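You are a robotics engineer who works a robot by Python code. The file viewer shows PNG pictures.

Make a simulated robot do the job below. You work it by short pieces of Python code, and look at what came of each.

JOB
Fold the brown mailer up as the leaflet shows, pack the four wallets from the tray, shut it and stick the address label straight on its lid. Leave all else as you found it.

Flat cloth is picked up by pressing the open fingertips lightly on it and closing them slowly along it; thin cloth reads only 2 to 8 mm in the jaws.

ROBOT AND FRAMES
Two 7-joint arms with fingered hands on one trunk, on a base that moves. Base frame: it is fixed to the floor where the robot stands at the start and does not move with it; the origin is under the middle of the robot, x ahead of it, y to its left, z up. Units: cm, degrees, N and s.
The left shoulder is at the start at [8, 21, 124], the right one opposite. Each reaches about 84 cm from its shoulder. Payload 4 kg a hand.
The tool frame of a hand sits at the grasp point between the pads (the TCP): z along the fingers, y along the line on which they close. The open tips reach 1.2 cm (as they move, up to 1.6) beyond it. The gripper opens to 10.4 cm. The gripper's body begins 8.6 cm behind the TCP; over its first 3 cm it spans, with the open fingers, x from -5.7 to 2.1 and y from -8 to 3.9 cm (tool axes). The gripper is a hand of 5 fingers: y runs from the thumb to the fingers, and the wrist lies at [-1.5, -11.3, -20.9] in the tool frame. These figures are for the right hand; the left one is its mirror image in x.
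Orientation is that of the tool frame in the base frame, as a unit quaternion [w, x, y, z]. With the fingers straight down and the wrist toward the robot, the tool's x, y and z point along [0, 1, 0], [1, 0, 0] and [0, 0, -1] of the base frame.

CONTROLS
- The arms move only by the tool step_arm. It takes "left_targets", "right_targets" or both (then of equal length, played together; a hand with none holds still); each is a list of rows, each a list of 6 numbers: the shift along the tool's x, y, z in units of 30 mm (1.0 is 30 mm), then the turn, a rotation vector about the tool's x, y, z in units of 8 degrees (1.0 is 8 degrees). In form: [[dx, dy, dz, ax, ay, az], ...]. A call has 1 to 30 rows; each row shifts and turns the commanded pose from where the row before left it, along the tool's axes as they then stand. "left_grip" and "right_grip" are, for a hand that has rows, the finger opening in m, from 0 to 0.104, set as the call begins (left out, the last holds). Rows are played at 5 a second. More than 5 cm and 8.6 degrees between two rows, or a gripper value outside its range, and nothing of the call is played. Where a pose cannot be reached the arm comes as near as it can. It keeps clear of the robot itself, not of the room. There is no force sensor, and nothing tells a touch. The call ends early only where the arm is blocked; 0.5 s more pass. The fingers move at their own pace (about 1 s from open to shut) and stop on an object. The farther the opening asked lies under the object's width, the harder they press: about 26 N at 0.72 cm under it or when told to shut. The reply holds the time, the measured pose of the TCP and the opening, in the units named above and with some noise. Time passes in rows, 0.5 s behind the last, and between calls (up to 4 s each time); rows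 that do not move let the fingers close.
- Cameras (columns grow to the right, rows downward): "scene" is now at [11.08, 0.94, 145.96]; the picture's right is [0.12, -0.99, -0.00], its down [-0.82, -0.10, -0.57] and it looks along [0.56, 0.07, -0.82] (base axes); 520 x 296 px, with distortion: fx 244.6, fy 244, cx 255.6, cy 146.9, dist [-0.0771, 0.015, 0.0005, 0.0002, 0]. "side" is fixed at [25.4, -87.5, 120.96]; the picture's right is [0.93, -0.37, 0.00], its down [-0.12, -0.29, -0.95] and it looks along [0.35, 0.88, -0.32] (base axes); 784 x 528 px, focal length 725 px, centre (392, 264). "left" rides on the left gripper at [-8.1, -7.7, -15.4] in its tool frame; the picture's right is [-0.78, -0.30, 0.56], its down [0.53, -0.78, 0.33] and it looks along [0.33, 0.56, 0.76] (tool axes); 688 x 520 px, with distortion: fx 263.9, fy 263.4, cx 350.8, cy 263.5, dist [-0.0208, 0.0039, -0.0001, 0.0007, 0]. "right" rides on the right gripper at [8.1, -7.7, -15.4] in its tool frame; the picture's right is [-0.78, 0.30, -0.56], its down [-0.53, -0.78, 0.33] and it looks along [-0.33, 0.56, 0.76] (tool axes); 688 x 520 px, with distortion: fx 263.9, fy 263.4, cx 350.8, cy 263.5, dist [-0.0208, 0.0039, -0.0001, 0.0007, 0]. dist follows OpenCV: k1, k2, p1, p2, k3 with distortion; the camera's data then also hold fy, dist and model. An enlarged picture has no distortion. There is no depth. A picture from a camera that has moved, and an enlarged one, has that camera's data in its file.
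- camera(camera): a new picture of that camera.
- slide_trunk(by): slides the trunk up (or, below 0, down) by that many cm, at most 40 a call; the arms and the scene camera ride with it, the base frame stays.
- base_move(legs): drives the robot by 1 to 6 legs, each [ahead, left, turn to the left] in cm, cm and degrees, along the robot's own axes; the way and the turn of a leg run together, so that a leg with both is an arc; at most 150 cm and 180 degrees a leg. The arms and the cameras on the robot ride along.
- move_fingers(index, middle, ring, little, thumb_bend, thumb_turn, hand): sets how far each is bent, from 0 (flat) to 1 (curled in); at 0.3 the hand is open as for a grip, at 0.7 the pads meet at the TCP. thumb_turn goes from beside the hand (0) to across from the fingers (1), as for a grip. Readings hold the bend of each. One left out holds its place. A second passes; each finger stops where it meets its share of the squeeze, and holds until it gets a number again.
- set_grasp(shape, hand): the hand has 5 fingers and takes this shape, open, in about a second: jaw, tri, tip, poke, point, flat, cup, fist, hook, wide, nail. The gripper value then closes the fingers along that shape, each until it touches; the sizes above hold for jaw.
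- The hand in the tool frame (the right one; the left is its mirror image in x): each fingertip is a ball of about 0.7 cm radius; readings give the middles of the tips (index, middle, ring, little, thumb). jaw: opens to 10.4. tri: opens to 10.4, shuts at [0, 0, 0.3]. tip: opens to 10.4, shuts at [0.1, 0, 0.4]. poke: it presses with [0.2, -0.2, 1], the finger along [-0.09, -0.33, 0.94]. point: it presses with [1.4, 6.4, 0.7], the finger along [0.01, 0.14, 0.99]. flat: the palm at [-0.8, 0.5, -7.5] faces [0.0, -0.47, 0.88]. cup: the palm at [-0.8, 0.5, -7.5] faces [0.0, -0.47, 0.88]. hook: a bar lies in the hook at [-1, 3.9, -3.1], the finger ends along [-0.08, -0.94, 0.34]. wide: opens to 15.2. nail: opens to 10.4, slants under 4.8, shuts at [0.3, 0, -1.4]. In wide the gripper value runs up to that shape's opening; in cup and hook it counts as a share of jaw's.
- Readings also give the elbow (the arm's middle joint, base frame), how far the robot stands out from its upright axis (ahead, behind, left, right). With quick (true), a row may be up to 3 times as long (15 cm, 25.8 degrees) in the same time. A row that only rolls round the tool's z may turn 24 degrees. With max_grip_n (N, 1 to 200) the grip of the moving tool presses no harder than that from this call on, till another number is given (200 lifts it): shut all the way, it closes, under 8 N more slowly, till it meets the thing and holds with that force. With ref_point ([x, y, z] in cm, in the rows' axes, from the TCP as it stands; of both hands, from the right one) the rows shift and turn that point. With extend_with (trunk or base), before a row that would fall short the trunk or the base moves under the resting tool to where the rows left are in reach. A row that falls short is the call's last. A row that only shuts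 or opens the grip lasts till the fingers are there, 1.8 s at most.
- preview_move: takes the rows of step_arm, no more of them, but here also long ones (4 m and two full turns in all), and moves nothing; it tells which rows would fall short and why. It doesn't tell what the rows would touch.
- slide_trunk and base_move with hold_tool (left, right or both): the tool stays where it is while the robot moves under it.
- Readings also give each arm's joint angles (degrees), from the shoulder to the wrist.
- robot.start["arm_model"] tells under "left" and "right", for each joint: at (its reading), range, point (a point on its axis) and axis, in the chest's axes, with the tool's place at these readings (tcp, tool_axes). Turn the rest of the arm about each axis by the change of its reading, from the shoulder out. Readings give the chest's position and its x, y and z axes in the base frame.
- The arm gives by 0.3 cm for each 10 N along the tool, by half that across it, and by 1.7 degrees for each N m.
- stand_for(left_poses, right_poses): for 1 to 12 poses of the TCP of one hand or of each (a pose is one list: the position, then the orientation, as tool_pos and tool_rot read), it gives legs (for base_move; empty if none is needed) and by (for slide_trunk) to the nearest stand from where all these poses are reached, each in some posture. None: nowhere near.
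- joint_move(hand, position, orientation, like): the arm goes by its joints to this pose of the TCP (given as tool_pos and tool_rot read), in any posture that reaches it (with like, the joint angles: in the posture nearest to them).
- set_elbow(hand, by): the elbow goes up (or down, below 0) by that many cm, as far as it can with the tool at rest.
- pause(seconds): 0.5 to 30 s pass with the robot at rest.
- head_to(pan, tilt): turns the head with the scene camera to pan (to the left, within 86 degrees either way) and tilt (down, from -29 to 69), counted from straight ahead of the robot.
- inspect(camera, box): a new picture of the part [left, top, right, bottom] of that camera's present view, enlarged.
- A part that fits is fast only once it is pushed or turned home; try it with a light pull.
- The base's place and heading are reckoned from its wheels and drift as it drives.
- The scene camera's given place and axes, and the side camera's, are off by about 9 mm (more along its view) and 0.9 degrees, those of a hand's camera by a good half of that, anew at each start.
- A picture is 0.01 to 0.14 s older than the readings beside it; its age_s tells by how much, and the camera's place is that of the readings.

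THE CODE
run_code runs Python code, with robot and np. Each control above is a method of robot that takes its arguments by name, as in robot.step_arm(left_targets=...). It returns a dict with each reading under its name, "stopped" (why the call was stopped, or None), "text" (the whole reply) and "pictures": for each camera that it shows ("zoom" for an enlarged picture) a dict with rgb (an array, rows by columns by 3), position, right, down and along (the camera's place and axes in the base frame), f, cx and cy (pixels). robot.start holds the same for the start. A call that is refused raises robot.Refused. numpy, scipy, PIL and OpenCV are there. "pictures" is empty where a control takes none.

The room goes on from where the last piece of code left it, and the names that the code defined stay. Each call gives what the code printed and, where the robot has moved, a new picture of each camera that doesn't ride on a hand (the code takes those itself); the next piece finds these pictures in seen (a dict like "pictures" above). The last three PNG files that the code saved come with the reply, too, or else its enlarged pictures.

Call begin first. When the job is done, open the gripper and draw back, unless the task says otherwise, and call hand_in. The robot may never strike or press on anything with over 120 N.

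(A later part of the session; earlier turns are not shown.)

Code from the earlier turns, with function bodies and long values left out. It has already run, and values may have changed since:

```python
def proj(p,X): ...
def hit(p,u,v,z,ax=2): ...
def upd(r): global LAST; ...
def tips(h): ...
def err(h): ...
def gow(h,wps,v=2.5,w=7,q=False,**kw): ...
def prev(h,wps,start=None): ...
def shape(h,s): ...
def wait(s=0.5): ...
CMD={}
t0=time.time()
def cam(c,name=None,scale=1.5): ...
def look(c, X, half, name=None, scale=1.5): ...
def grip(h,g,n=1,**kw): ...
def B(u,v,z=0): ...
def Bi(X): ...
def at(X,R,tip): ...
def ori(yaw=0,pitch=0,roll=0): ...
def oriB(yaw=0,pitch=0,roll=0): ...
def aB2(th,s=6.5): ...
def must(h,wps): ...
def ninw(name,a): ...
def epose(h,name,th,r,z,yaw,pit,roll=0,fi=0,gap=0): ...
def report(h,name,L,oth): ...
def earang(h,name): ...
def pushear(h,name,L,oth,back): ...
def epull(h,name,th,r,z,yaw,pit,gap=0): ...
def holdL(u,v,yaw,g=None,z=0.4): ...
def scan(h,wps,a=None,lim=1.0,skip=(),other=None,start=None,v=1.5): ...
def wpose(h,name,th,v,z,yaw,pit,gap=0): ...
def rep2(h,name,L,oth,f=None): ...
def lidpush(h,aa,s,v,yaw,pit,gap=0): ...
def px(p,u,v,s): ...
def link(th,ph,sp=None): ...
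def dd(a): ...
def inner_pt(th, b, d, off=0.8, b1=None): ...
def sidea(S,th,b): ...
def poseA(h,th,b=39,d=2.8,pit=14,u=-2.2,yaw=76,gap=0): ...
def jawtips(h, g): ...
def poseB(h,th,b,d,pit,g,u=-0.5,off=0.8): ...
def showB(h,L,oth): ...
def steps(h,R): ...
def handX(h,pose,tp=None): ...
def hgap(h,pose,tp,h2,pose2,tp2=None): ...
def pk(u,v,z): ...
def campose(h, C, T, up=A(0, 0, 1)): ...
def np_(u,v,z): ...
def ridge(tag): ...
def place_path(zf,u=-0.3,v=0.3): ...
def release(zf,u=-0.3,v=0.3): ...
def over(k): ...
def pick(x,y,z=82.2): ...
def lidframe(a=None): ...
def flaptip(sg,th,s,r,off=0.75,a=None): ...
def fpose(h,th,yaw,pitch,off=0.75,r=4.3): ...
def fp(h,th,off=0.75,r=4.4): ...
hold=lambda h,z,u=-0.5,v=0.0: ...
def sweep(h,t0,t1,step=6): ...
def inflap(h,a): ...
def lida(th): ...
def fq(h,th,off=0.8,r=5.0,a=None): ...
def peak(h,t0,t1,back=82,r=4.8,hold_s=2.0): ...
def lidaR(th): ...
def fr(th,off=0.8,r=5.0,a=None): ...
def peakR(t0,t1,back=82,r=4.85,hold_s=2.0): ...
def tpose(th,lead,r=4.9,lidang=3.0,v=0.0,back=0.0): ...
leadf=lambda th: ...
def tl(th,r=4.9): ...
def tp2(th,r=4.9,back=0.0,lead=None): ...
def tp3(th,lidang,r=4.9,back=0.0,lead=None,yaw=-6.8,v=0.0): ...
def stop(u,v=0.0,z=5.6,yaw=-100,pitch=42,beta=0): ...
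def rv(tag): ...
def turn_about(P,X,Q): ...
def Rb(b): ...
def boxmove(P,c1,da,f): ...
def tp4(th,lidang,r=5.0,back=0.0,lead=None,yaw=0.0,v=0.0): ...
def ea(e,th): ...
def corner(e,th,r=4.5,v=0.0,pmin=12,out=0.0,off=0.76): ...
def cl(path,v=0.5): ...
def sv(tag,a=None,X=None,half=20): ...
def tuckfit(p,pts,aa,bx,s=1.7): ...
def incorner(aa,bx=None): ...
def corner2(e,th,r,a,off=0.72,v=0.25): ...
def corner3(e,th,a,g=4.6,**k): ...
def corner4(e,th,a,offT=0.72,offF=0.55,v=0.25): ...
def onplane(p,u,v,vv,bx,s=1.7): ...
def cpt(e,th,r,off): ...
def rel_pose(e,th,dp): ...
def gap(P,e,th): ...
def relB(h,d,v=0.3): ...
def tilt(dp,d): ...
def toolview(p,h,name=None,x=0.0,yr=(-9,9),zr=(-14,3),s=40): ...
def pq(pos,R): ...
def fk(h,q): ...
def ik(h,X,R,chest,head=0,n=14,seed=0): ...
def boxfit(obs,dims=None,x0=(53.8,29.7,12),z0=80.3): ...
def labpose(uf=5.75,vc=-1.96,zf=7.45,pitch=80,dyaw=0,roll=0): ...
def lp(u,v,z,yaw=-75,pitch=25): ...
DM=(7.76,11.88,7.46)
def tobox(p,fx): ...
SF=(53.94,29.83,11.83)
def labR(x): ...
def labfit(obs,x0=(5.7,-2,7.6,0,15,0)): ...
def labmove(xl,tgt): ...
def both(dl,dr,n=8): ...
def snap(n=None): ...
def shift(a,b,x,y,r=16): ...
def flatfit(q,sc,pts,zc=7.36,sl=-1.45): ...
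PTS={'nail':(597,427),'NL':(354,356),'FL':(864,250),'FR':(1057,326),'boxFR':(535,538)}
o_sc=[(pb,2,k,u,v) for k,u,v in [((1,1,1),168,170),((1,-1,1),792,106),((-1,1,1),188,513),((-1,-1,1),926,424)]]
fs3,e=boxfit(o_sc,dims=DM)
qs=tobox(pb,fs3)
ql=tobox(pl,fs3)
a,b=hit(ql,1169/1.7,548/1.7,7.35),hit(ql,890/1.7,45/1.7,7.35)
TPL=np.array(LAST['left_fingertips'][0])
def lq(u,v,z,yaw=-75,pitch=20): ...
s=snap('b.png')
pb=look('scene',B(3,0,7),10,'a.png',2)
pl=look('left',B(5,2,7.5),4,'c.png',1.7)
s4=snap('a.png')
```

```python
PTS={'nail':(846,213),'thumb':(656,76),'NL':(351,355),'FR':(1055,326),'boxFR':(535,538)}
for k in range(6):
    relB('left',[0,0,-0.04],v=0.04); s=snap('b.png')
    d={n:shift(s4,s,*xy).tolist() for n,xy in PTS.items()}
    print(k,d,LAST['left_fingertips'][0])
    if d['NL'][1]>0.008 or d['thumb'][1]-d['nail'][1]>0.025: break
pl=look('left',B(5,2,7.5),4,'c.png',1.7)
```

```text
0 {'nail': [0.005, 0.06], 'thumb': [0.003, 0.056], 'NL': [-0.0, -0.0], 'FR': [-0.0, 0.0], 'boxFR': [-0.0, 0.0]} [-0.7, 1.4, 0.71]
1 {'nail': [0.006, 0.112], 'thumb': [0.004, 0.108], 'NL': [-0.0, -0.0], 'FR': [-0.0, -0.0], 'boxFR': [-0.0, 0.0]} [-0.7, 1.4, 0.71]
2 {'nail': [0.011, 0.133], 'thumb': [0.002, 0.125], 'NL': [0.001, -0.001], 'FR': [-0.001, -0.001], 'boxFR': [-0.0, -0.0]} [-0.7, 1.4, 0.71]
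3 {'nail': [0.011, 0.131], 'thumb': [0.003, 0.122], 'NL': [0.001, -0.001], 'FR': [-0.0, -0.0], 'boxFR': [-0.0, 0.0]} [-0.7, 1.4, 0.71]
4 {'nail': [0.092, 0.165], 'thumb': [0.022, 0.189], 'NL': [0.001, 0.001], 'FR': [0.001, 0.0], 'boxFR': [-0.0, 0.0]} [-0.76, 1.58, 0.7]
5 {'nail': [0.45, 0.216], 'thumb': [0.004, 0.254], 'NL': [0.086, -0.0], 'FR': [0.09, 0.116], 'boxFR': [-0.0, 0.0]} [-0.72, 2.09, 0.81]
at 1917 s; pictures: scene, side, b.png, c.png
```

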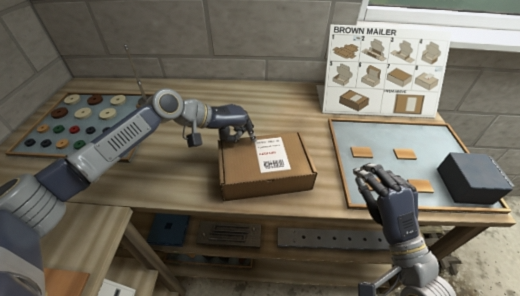

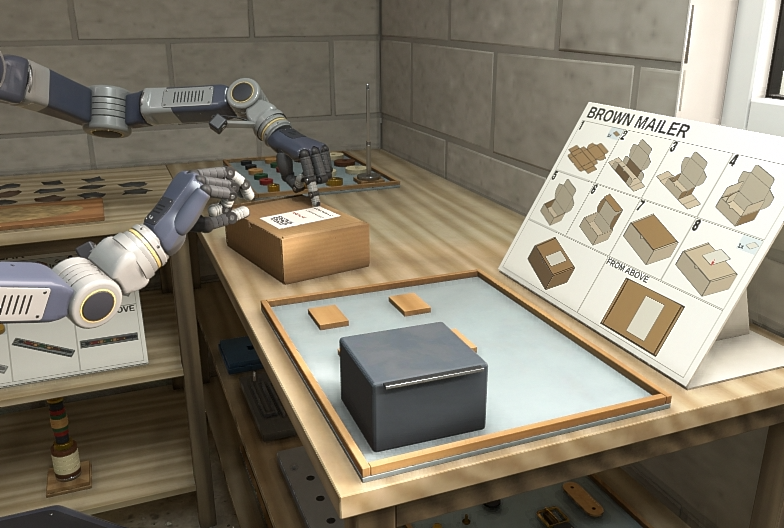

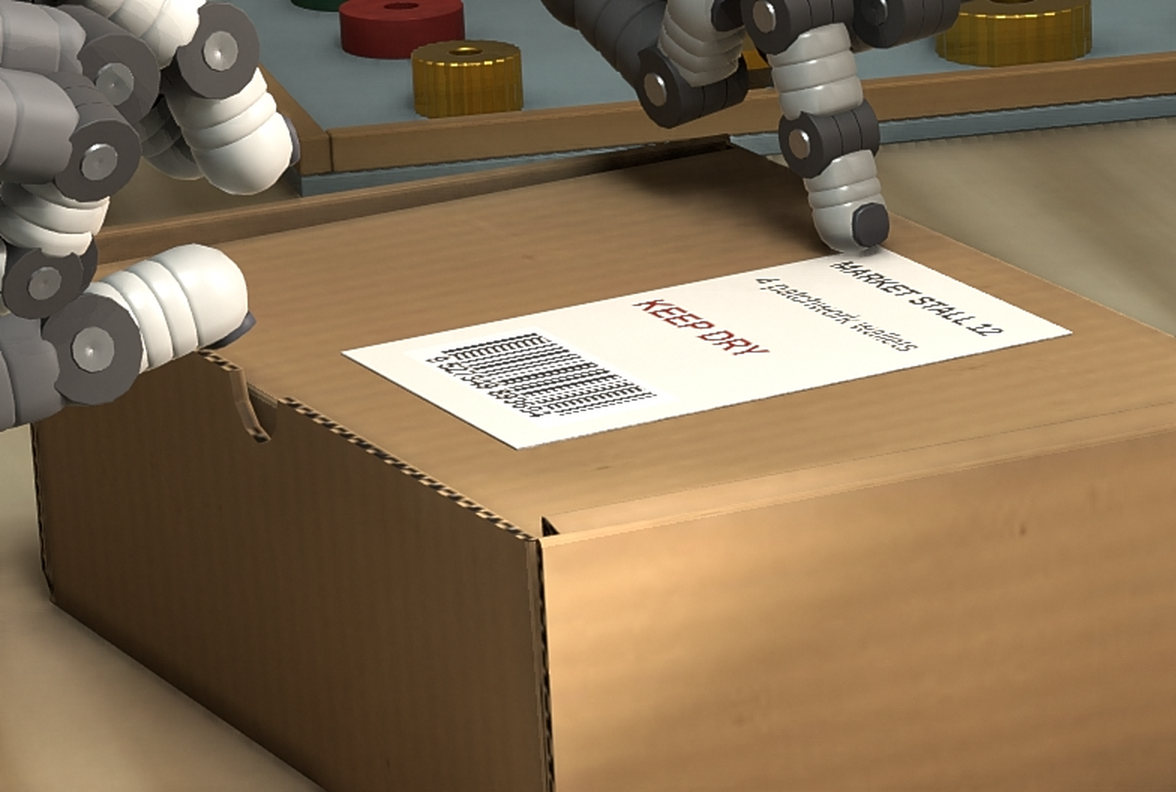

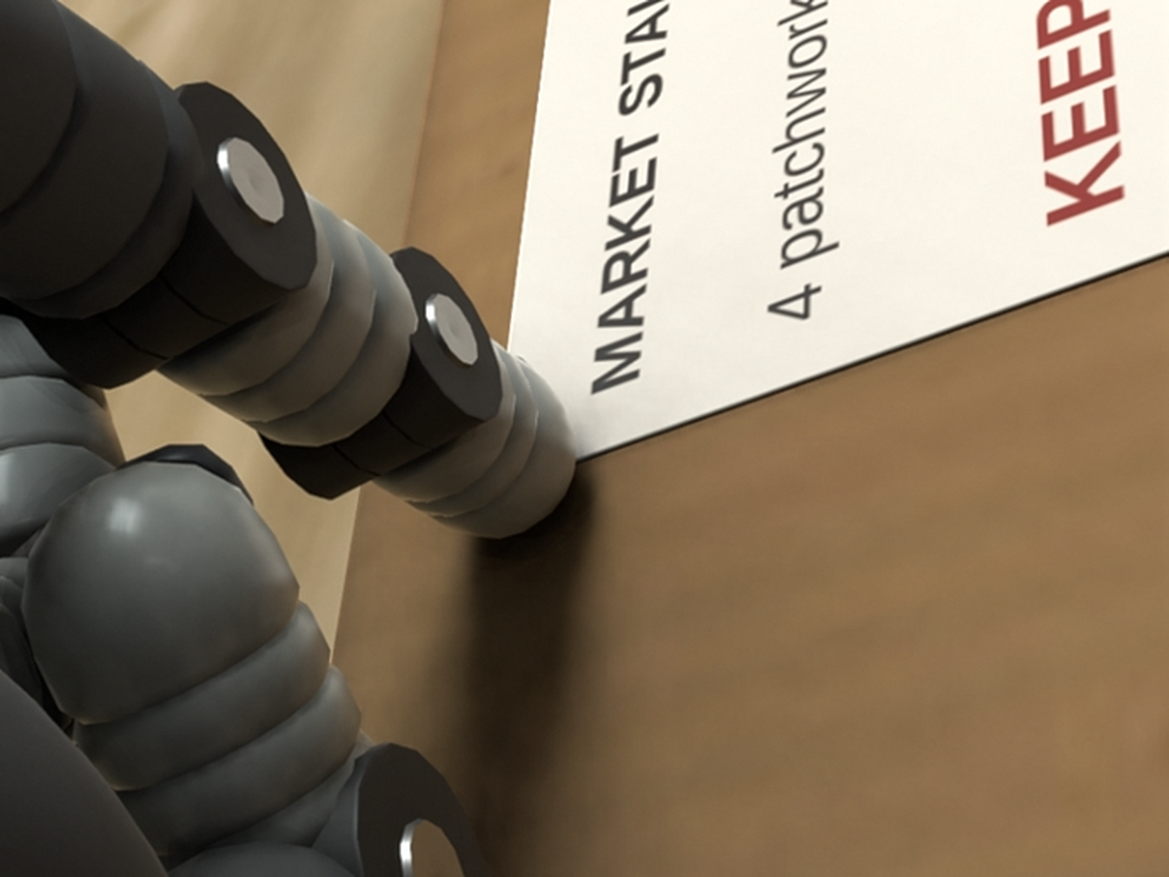

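```python
relB('left',[0,0.6,0.6],v=0.3)
relB('left',[0,0.5,2.2],v=0.8)
print(LAST['left_fingertips'][0])
pb=look('scene',B(0,0,7),18,'a.png',2)
s=snap('b.png')
pl=look('left',B(1,0,8),13,'c.png',1.7)
```

```text
[-0.72, 2.09, 0.81]
at 1919 s; pictures: scene, side, a.png, b.png, c.png
```

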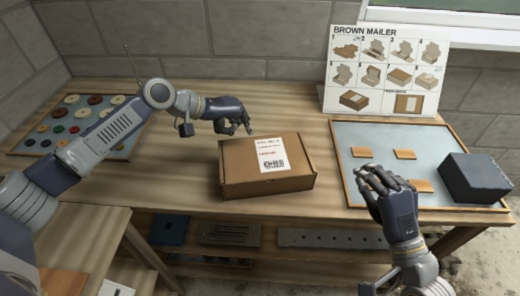

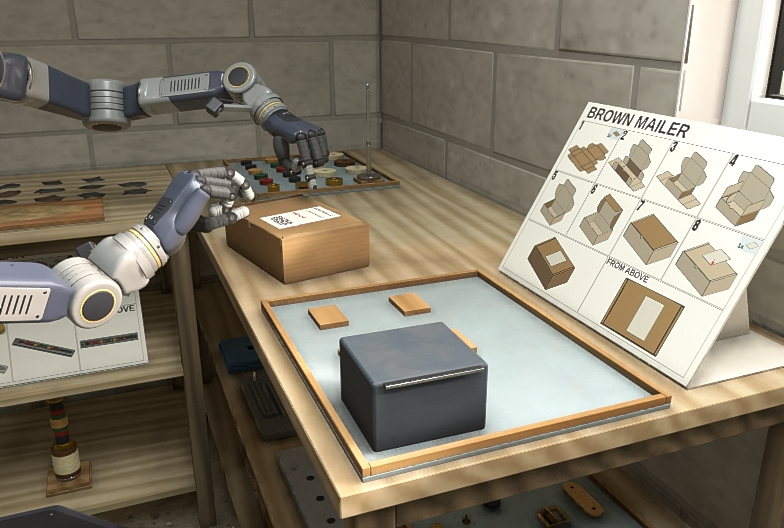

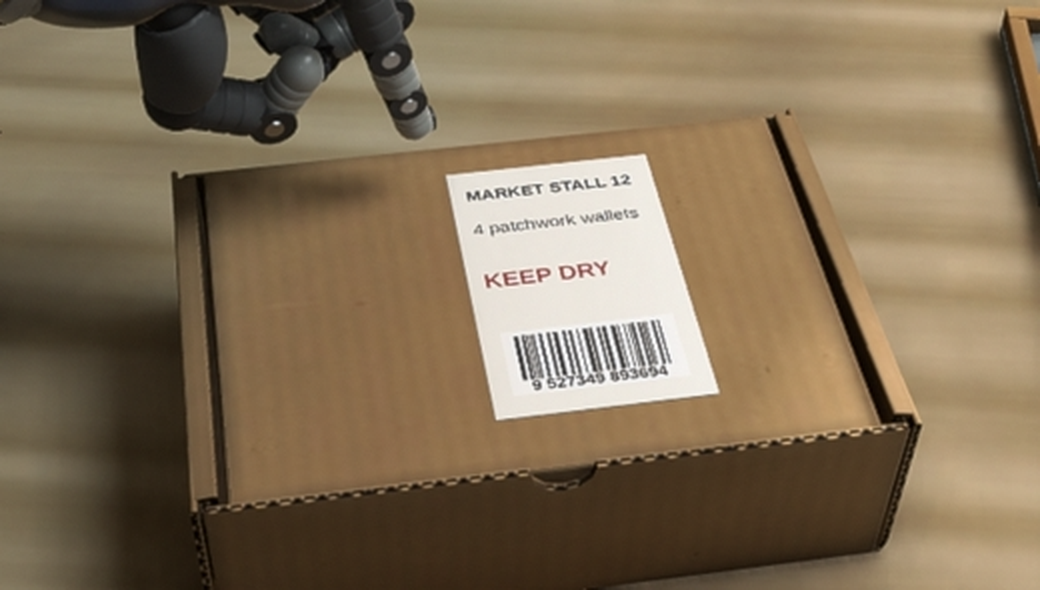

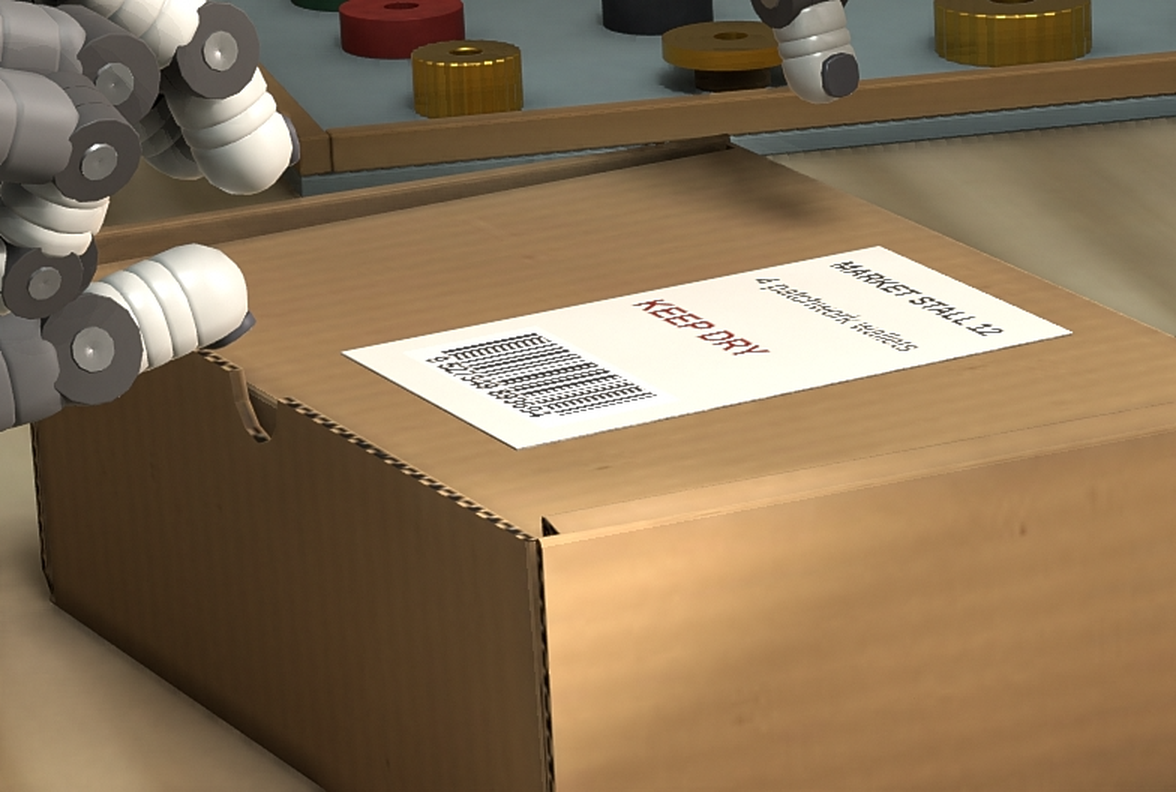

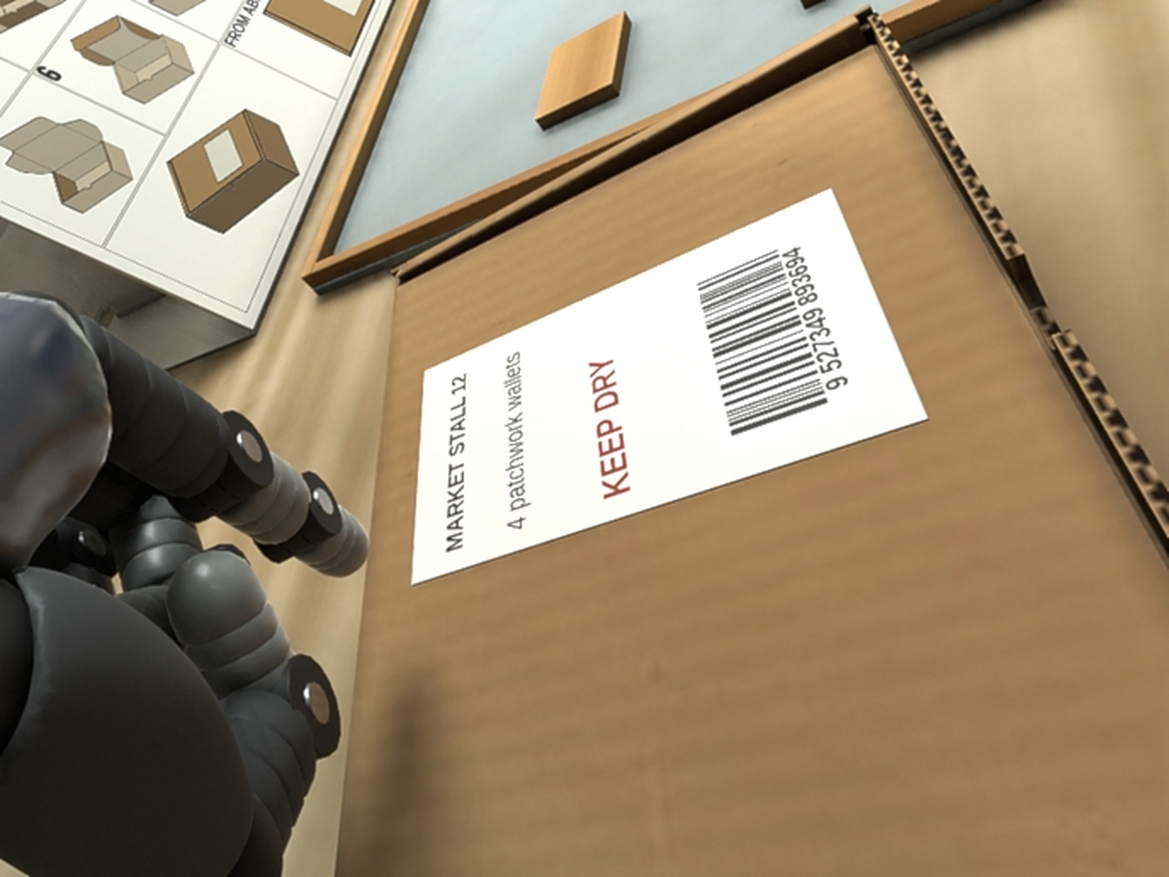

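```python
o_sc=[(pb,2,k,u,v) for k,u,v in [((1,1,1),172,171),((1,-1,1),790,109),((-1,1,1),191,511),((-1,-1,1),922,423)]]
fs3,e=boxfit(o_sc,dims=DM); print(fs3,e)
qs=tobox(pb,fs3); ql=tobox(pl,fs3)
print('side',flatfit(tobox(s,SF),1.5,{'NL':(341,353),'FL':(877,246),'FR':(1073,332),'NR':(519,449)}))
print('scene',flatfit(qs,2,{'FL':(446,175),'FR':(645,154),'NL':(497,420),'NR':(720,393)}))
print('left',flatfit(ql,1.7,{'FL':(412,584),'FR':(425,370),'NL':(929,419),'NR':(830,188)}))
a,b=hit(ql,334/1.7,877/1.7,7.5),hit(ql,396/1.7,290/1.7,7.5); print('hinge in left',a,b,np.degrees(np.arctan2(b[0]-a[0],a[1]-b[1])))
```

```text
[53.39 29.73 11.87] 0.1
side (array([ 0.31, -2.02,  0.79]), np.float64(0.05))
scene (array([ 0.34, -1.99,  0.22]), np.float64(0.025))
left (array([ 0.36, -1.86, -0.03]), np.float64(0.053))
hinge in left [7.59 8.7  7.5 ] [  7.51 -10.48   7.5 ] -0.2522637355430639
at 1919 s; pictures: none, as the robot has not moved
```

```python
gow('left',[(B(1,0,17),oriB(-70,12))],v=1.5)
shape('left','jaw'); wait(1.0)
grip('left',0,8,max_grip_n=200); wait(1.0)
print(LAST['left_fingertips'],LAST['left_bend'])
RP=oriB(-70,4); TJ=np.mean([LAST['left_fingertips'][i] for i in (0,1,4)],axis=0); print(TJ)
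def pp(u,v,z): return at(B(u,v,z),RP,TJ)
wl=[pp(0.3,-2.2,11),pp(0.3,-2.2,8.6)]
t=prev('left',wl); print(t[:80]); assert t.startswith('every')
gow('left',wl,v=0.7)
print([Bi(t) for t in tips('left')],err('left'))
s=snap('b.png')
```

```text
left at [54.35 30.23 97.16] err [-0.08  0.25 -0.24] 0.33
[[-0.61, 0.33, 0.34], [1.19, 0.22, 0.29], [2.78, 0.28, -0.07], [4.15, 0.49, -1.19], [0.19, 0.4, -0.2]] [0.7, 0.71, 0.71, 0.71, 0.74, 1.0]
[0.26 0.32 0.14]
every row is in reach
left fingertips at the last pose, as now bent (base frame)
left at [53.77 28.19 88.76] err [-0.03  0.36 -0.36] 0.24
[array([-0.63, -1.87,  8.03]), array([ 1.24, -1.38,  8.09]), array([ 2.7 , -0.92,  8.45]), array([ 4.03, -0.57,  9.59]), array([ 0.49, -2.36,  8.68])] (array([-0.03,  0.36, -0.36]), np.float64(0.24))
at 1933 s; pictures: scene, side, b.png
```

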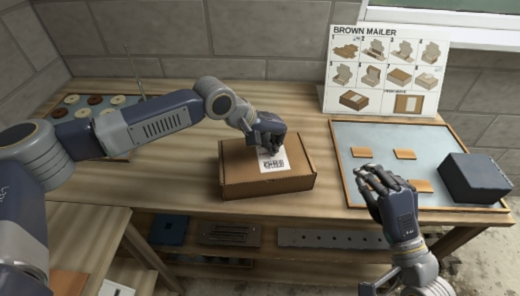

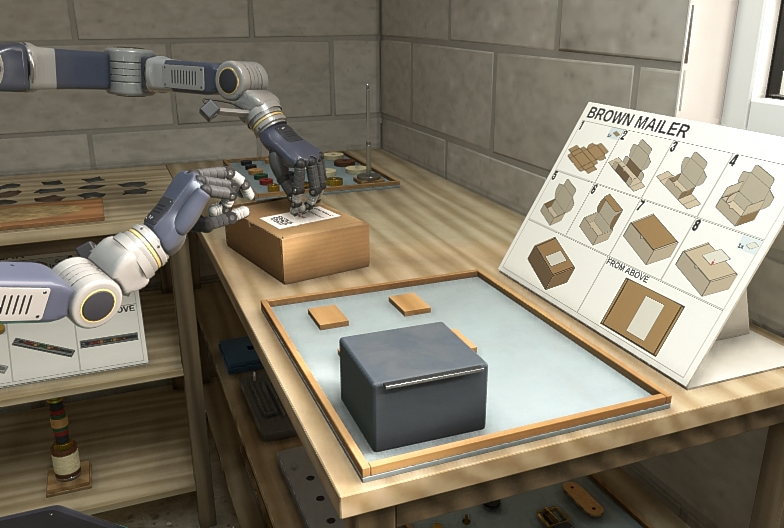

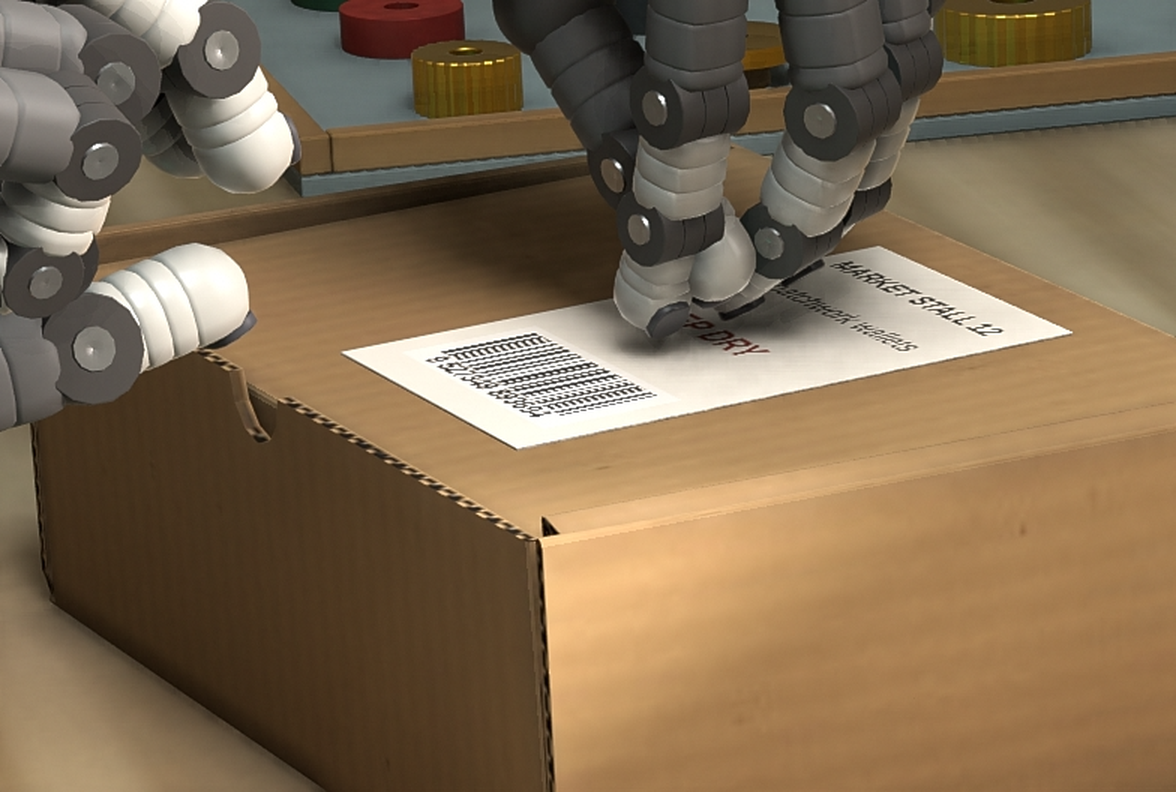

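```python
s5=snap(); PTS={'nail':(667,320),'knuckle':(655,108),'NL':(358,354),'NR':(525,440),'FR':(1059,332),'boxFR':(535,538)}
for k in range(7):
    relB('left',[0,0,-0.12],v=0.06); s=snap('b.png')
    d={n:shift(s5,s,*xy).round(2).tolist() for n,xy in PTS.items()}
    print(k,d,LAST['left_fingertips'][0],err('left')[0])
    if abs(d['FR'][0])>0.12 or abs(d['NL'][0])>0.15: break
```

```text
0 {'nail': [-0.02, -0.03], 'knuckle': [-0.02, -0.04], 'NL': [0.0, -0.0], 'NR': [0.0, 0.0], 'FR': [0.0, -0.0], 'boxFR': [-0.0, 0.0]} [-0.67, 0.0, 0.33] [-0.04  0.37 -0.22]
1 {'nail': [0.03, 0.16], 'knuckle': [0.02, 0.18], 'NL': [0.0, -0.0], 'NR': [0.0, 0.0], 'FR': [-0.0, 0.0], 'boxFR': [-0.0, 0.0]} [-0.67, 0.0, 0.33] [-0.11  0.28 -0.22]
2 {'nail': [0.03, 0.19], 'knuckle': [0.03, 0.22], 'NL': [0.0, -0.0], 'NR': [0.0, 0.0], 'FR': [-0.0, 0.0], 'boxFR': [-0.0, 0.0]} [-0.67, 0.0, 0.33] [-0.07  0.27 -0.21]
3 {'nail': [0.07, 0.24], 'knuckle': [0.03, 0.28], 'NL': [-0.01, 0.0], 'NR': [-0.0, 0.0], 'FR': [-0.0, 0.0], 'boxFR': [-0.0, 0.0]} [-0.67, 0.0, 0.33] [-0.06  0.27 -0.14]
4 {'nail': [0.16, 0.19], 'knuckle': [0.07, 0.33], 'NL': [-0.01, 0.01], 'NR': [0.0, 0.0], 'FR': [-0.0, 0.01], 'boxFR': [-0.0, 0.0]} [-0.67, 0.0, 0.33] [-0.03  0.29  0.05]
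5 {'nail': [0.18, 0.2], 'knuckle': [0.06, 0.33], 'NL': [-0.01, 0.01], 'NR': [0.0, 0.0], 'FR': [-0.0, 0.01], 'boxFR': [-0.0, 0.0]} [-0.67, 0.0, 0.33] [-0.02  0.28  0.15]
6 {'nail': [0.24, 0.19], 'knuckle': [0.09, 0.36], 'NL': [-0.01, 0.01], 'NR': [0.0, 0.0], 'FR': [-0.0, 0.01], 'boxFR': [-0.0, 0.0]} [-0.67, 0.0, 0.33] [0.01 0.26 0.24]
at 1937 s; pictures: scene, side, b.png
```

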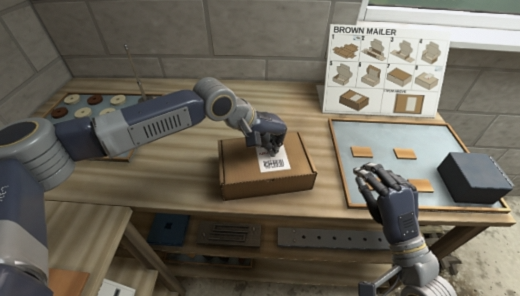

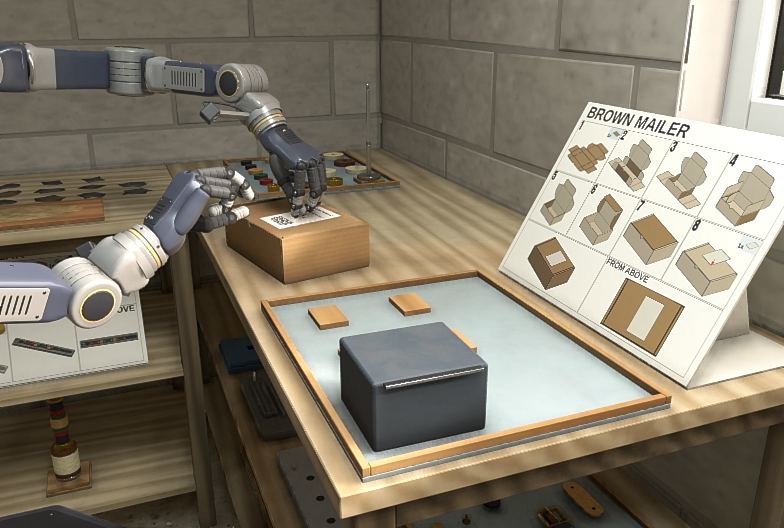

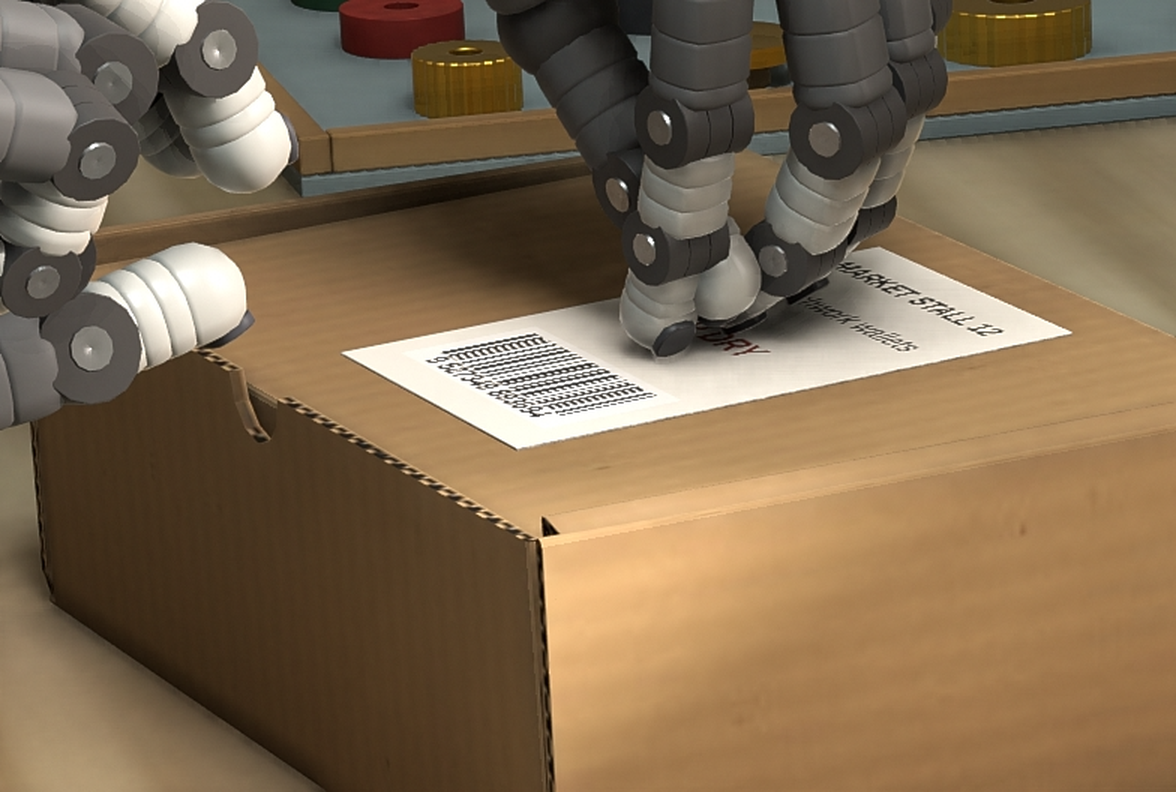

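```python
wait(2)
gow('left',[pp(0.3,-2.2,9.2)],v=0.3)
for (u,v) in [(4.0,0.0),(4.0,-5.0),(-3.3,-5.0),(-3.3,0.0)]:
    z0=8.2+0.025*(u-0.3)
    gow('left',[pp(u,v,z0+1.0)],v=1.0)
    gow('left',[pp(u,v,z0+0.2)],v=0.25)
    gow('left',[pp(u,v,z0-0.33)],v=0.08)
    wait(1.5); s=snap()
    print((u,v),{n:shift(s5,s,*xy).round(2).tolist() for n,xy in PTS.items() if n in('NL','FR','boxFR')})
    gow('left',[pp(u,v,z0+1.0)],v=0.3)
gow('left',[pp(-2,0,13)],v=1)
s=snap('b.png')
print({n:shift(s5,s,*xy).round(2).tolist() for n,xy in PTS.items() if n in('NL','NR','FR','boxFR')})
```

```text
left at [53.86 28.07 89.54] err [ 0.06  0.24 -0.18] 0.24
left at [56.89 30.95 89.74] err [-0.09  0.22 -0.07] 0.15
left at [57.02 31.04 88.93] err [ 0.04  0.31 -0.08] 0.24
left at [57.02 31.02 88.5 ] err [0.04 0.29 0.02] 0.49
(4.0, 0.0) {'NL': [0.01, -0.0], 'FR': [-0.01, 0.01], 'boxFR': [-0.0, 0.0]}
left at [56.96 30.95 89.73] err [-0.02  0.22 -0.08] 0.24
left at [57.93 26.13 89.49] err [-0.05  0.3  -0.32] 0.15
left at [57.91 26.   88.78] err [-0.07  0.17 -0.23] 0.24
left at [58.12 26.08 88.54] err [0.14 0.25 0.06] 0.55
(4.0, -5.0) {'NL': [-0.02, -0.02], 'FR': [-0.61, -0.59], 'boxFR': [-0.0, 0.0]}
left at [57.95 26.19 89.53] err [-0.03  0.36 -0.28] 0.29
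left at [50.77 24.63 89.44] err [-0.06  0.27 -0.19] 0.21
left at [50.98 24.54 88.68] err [ 0.15  0.18 -0.15] 0.29
left at [50.8  24.49 88.38] err [-0.03  0.13  0.08] 0.5
(-3.3, -5.0) {'NL': [-0.0, 0.03], 'FR': [0.0, -0.0], 'boxFR': [-0.0, 0.0]}
left at [50.74 24.69 89.53] err [-0.09  0.33 -0.1 ] 0.24
left at [49.95 29.56 89.47] err [ 0.12  0.3  -0.16] 0.24
left at [49.84 29.61 88.76] err [ 0.01  0.35 -0.07] 0.22
left at [49.67 29.41 88.39] err [-0.16  0.15  0.09] 0.35
(-3.3, 0.0) {'NL': [-0.02, 0.03], 'FR': [-0.01, -0.02], 'boxFR': [-0.0, 0.0]}
left at [49.86 29.57 89.38] err [ 0.03  0.31 -0.25] 0.21
left at [50.88 29.8  93.29] err [-0.22  0.28 -0.23] 0.31
{'NL': [-0.0, 0.0], 'NR': [-0.0, 0.0], 'FR': [-0.0, -0.0], 'boxFR': [-0.0, 0.0]}
at 1971 s; pictures: scene, side, b.png
```

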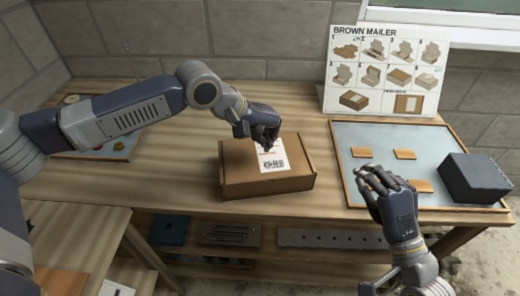

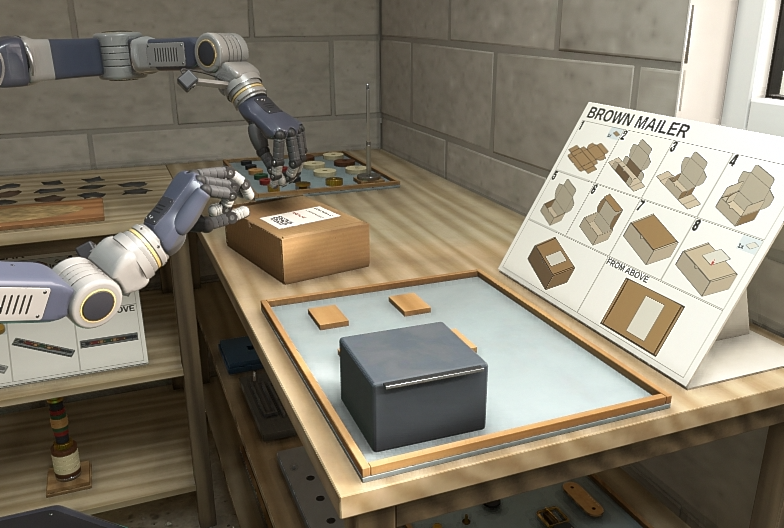

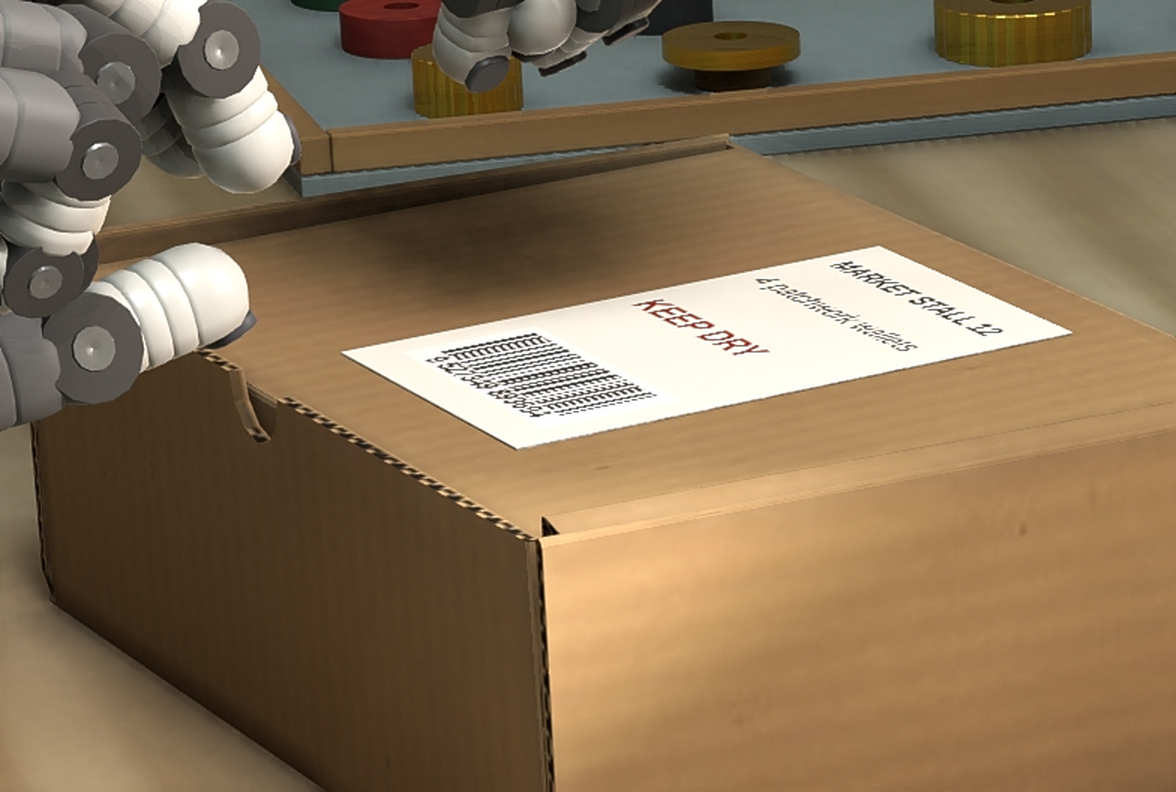

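```python
Pc=CMD['right']; wr=[(np.array([44,-3,104.]),ori(15,70))]
t=prev('right',wr); print(t[:80])
if t.startswith('every'): gow('right',wr,v=1.5,w=3)
gow('left',[(B(0,0,17),oriB(-45,15))],v=1.5)
shape('left','jaw'); wait(0.5); shape('left','poke'); wait(1.5)
print(LAST['left_fingertips'])
wl=[lp(6.75,-2.2,11,yaw=-15),lp(6.75,-2.2,8.4,yaw=-15)]
t=prev('left',wl); print(t[:80]); assert t.startswith('every')
gow('left',wl[:1],v=1.2,w=5); gow('left',wl[1:],v=0.4)
print(Bi(tips('left')[0]),LAST['left_joint angles'],LAST['left_elbow'])
pf=cam('side'); u0,v0=proj(pf,B(0,-3,7.5))[0]; ZB=[round(u0-65),round(v0-44),round(u0+65),round(v0+44)]
s6=snap('b.png')
```

```text
right hand would fall short: row 1 (row 1: joint 2, 7 at its end (1 is at the sh
left at [53.46 30.04 97.23] err [ 0.01  0.26 -0.17] 0.26
[[-0.27, 0.02, 0.27], [0.86, -0.37, -4.7], [2.43, -0.7, -5.5], [3.65, -0.87, -6.2], [-0.56, -0.27, -4.15]]
every row is in reach
left fingertips at the last pose, as now bent (base frame)
left at [60.31 29.51 91.29] err [-0.1   0.25 -0.35] 0.31
left at [60.35 29.52 88.81] err [-0.06  0.26 -0.23] 0.47
[ 6.77 -1.94  8.17] [15.9, 80.6, -98.0, 85.2, 17.9, -66.0, 87.0] [33.08, 60.67, 107.22]
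at 1980 s; pictures: scene, side, b.png
```

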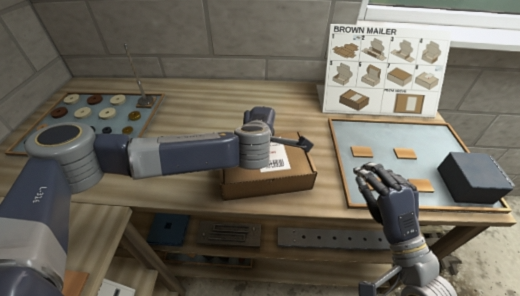

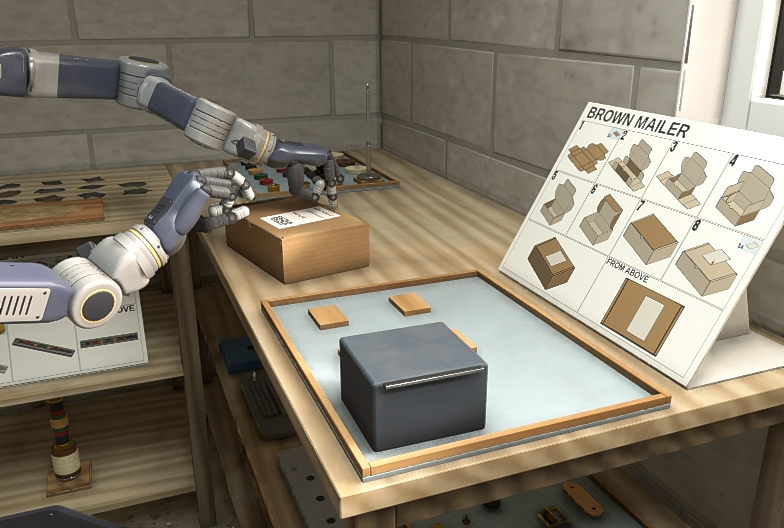

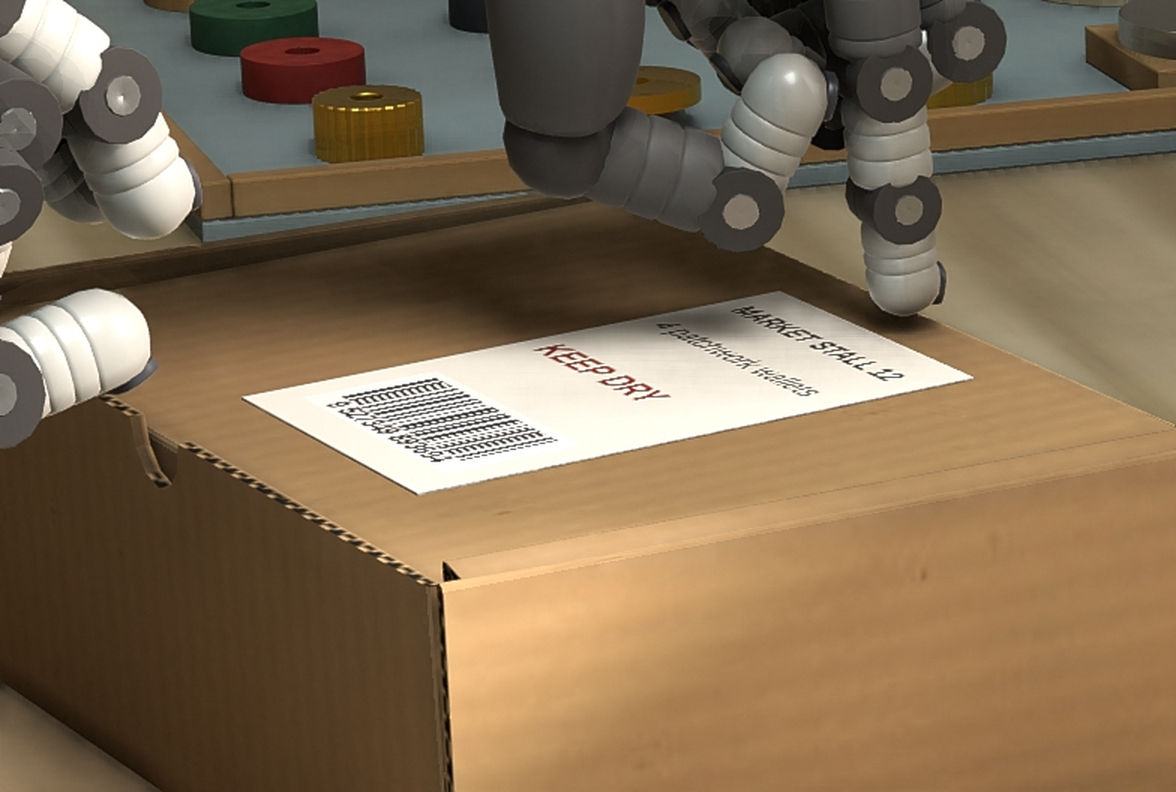

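```python
PTS={'nail':(928,290),'thumb':(741,211),'NL':(260,399),'FR':(960,378),'boxFR':(437,583)}
f0=np.array(LAST['left_fingertips'][0])
for k in range(12):
    relB('left',[0,0,-0.05 if k>1 else -0.12],v=0.05); s=snap()
    d={n:shift(s6,s,*xy).round(2).tolist() for n,xy in PTS.items()}
    print(k,d,LAST['left_fingertips'][0])
    if np.linalg.norm(np.array(LAST['left_fingertips'][0])-f0)>0.1 or abs(d['thumb'][1]-d['nail'][1])>0.04 or abs(d['thumb'][0]-d['nail'][0])>0.06 or d['nail'][1]>0.52: break
s7=snap('a.png')
for k in range(6):
    relB('left',[-0.16,0,0],v=0.08); s=snap('b.png')
    d={n:shift(s7,s,*xy).round(2).tolist() for n,xy in PTS.items() if n not in('nail','thumb')}
    print('push',k,d,LAST['left_fingertips'][0])
    if abs(d['NL'][0])>0.1: break
```

```text
0 {'nail': [-0.02, 0.11], 'thumb': [-0.02, 0.12], 'NL': [0.0, -0.0], 'FR': [-0.0, 0.0], 'boxFR': [0.0, 0.0]} [-0.27, 0.02, 0.27]
1 {'nail': [-0.02, 0.24], 'thumb': [-0.02, 0.25], 'NL': [0.0, -0.0], 'FR': [-0.0, 0.0], 'boxFR': [0.0, 0.0]} [-0.27, 0.02, 0.27]
2 {'nail': [-0.02, 0.32], 'thumb': [-0.02, 0.34], 'NL': [-0.0, 0.0], 'FR': [-0.0, 0.0], 'boxFR': [0.0, 0.0]} [-0.27, 0.02, 0.27]
3 {'nail': [-0.02, 0.34], 'thumb': [-0.03, 0.35], 'NL': [0.0, -0.0], 'FR': [-0.0, 0.0], 'boxFR': [0.0, 0.0]} [-0.27, 0.02, 0.27]
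4 {'nail': [-0.01, 0.33], 'thumb': [-0.02, 0.36], 'NL': [0.0, -0.0], 'FR': [-0.0, 0.0], 'boxFR': [-0.0, 0.0]} [-0.27, 0.02, 0.27]
5 {'nail': [-0.06, 0.39], 'thumb': [0.03, 0.4], 'NL': [0.0, -0.0], 'FR': [-0.0, -0.0], 'boxFR': [0.0, 0.0]} [-0.18, -0.07, 0.35]
push 0 {'NL': [0.0, -0.0], 'FR': [-0.0, 0.0], 'boxFR': [-0.0, 0.0]} [-0.14, 0.19, 0.4]
push 1 {'NL': [0.0, -0.0], 'FR': [-0.0, -0.0], 'boxFR': [-0.0, 0.0]} [-0.14, 0.19, 0.4]
push 2 {'NL': [0.0, -0.0], 'FR': [-0.0, 0.0], 'boxFR': [-0.0, 0.0]} [-0.14, 0.19, 0.4]
push 3 {'NL': [0.01, -0.01], 'FR': [-0.01, 0.01], 'boxFR': [-0.0, 0.0]} [-0.31, -0.22, 0.21]
push 4 {'NL': [0.01, -0.01], 'FR': [-0.01, 0.01], 'boxFR': [-0.0, 0.0]} [-0.31, -0.22, 0.21]
push 5 {'NL': [0.01, -0.01], 'FR': [-0.01, 0.01], 'boxFR': [-0.0, 0.0]} [-0.15, -0.03, 0.28]
at 1988 s; pictures: scene, side, a.png, b.png
```

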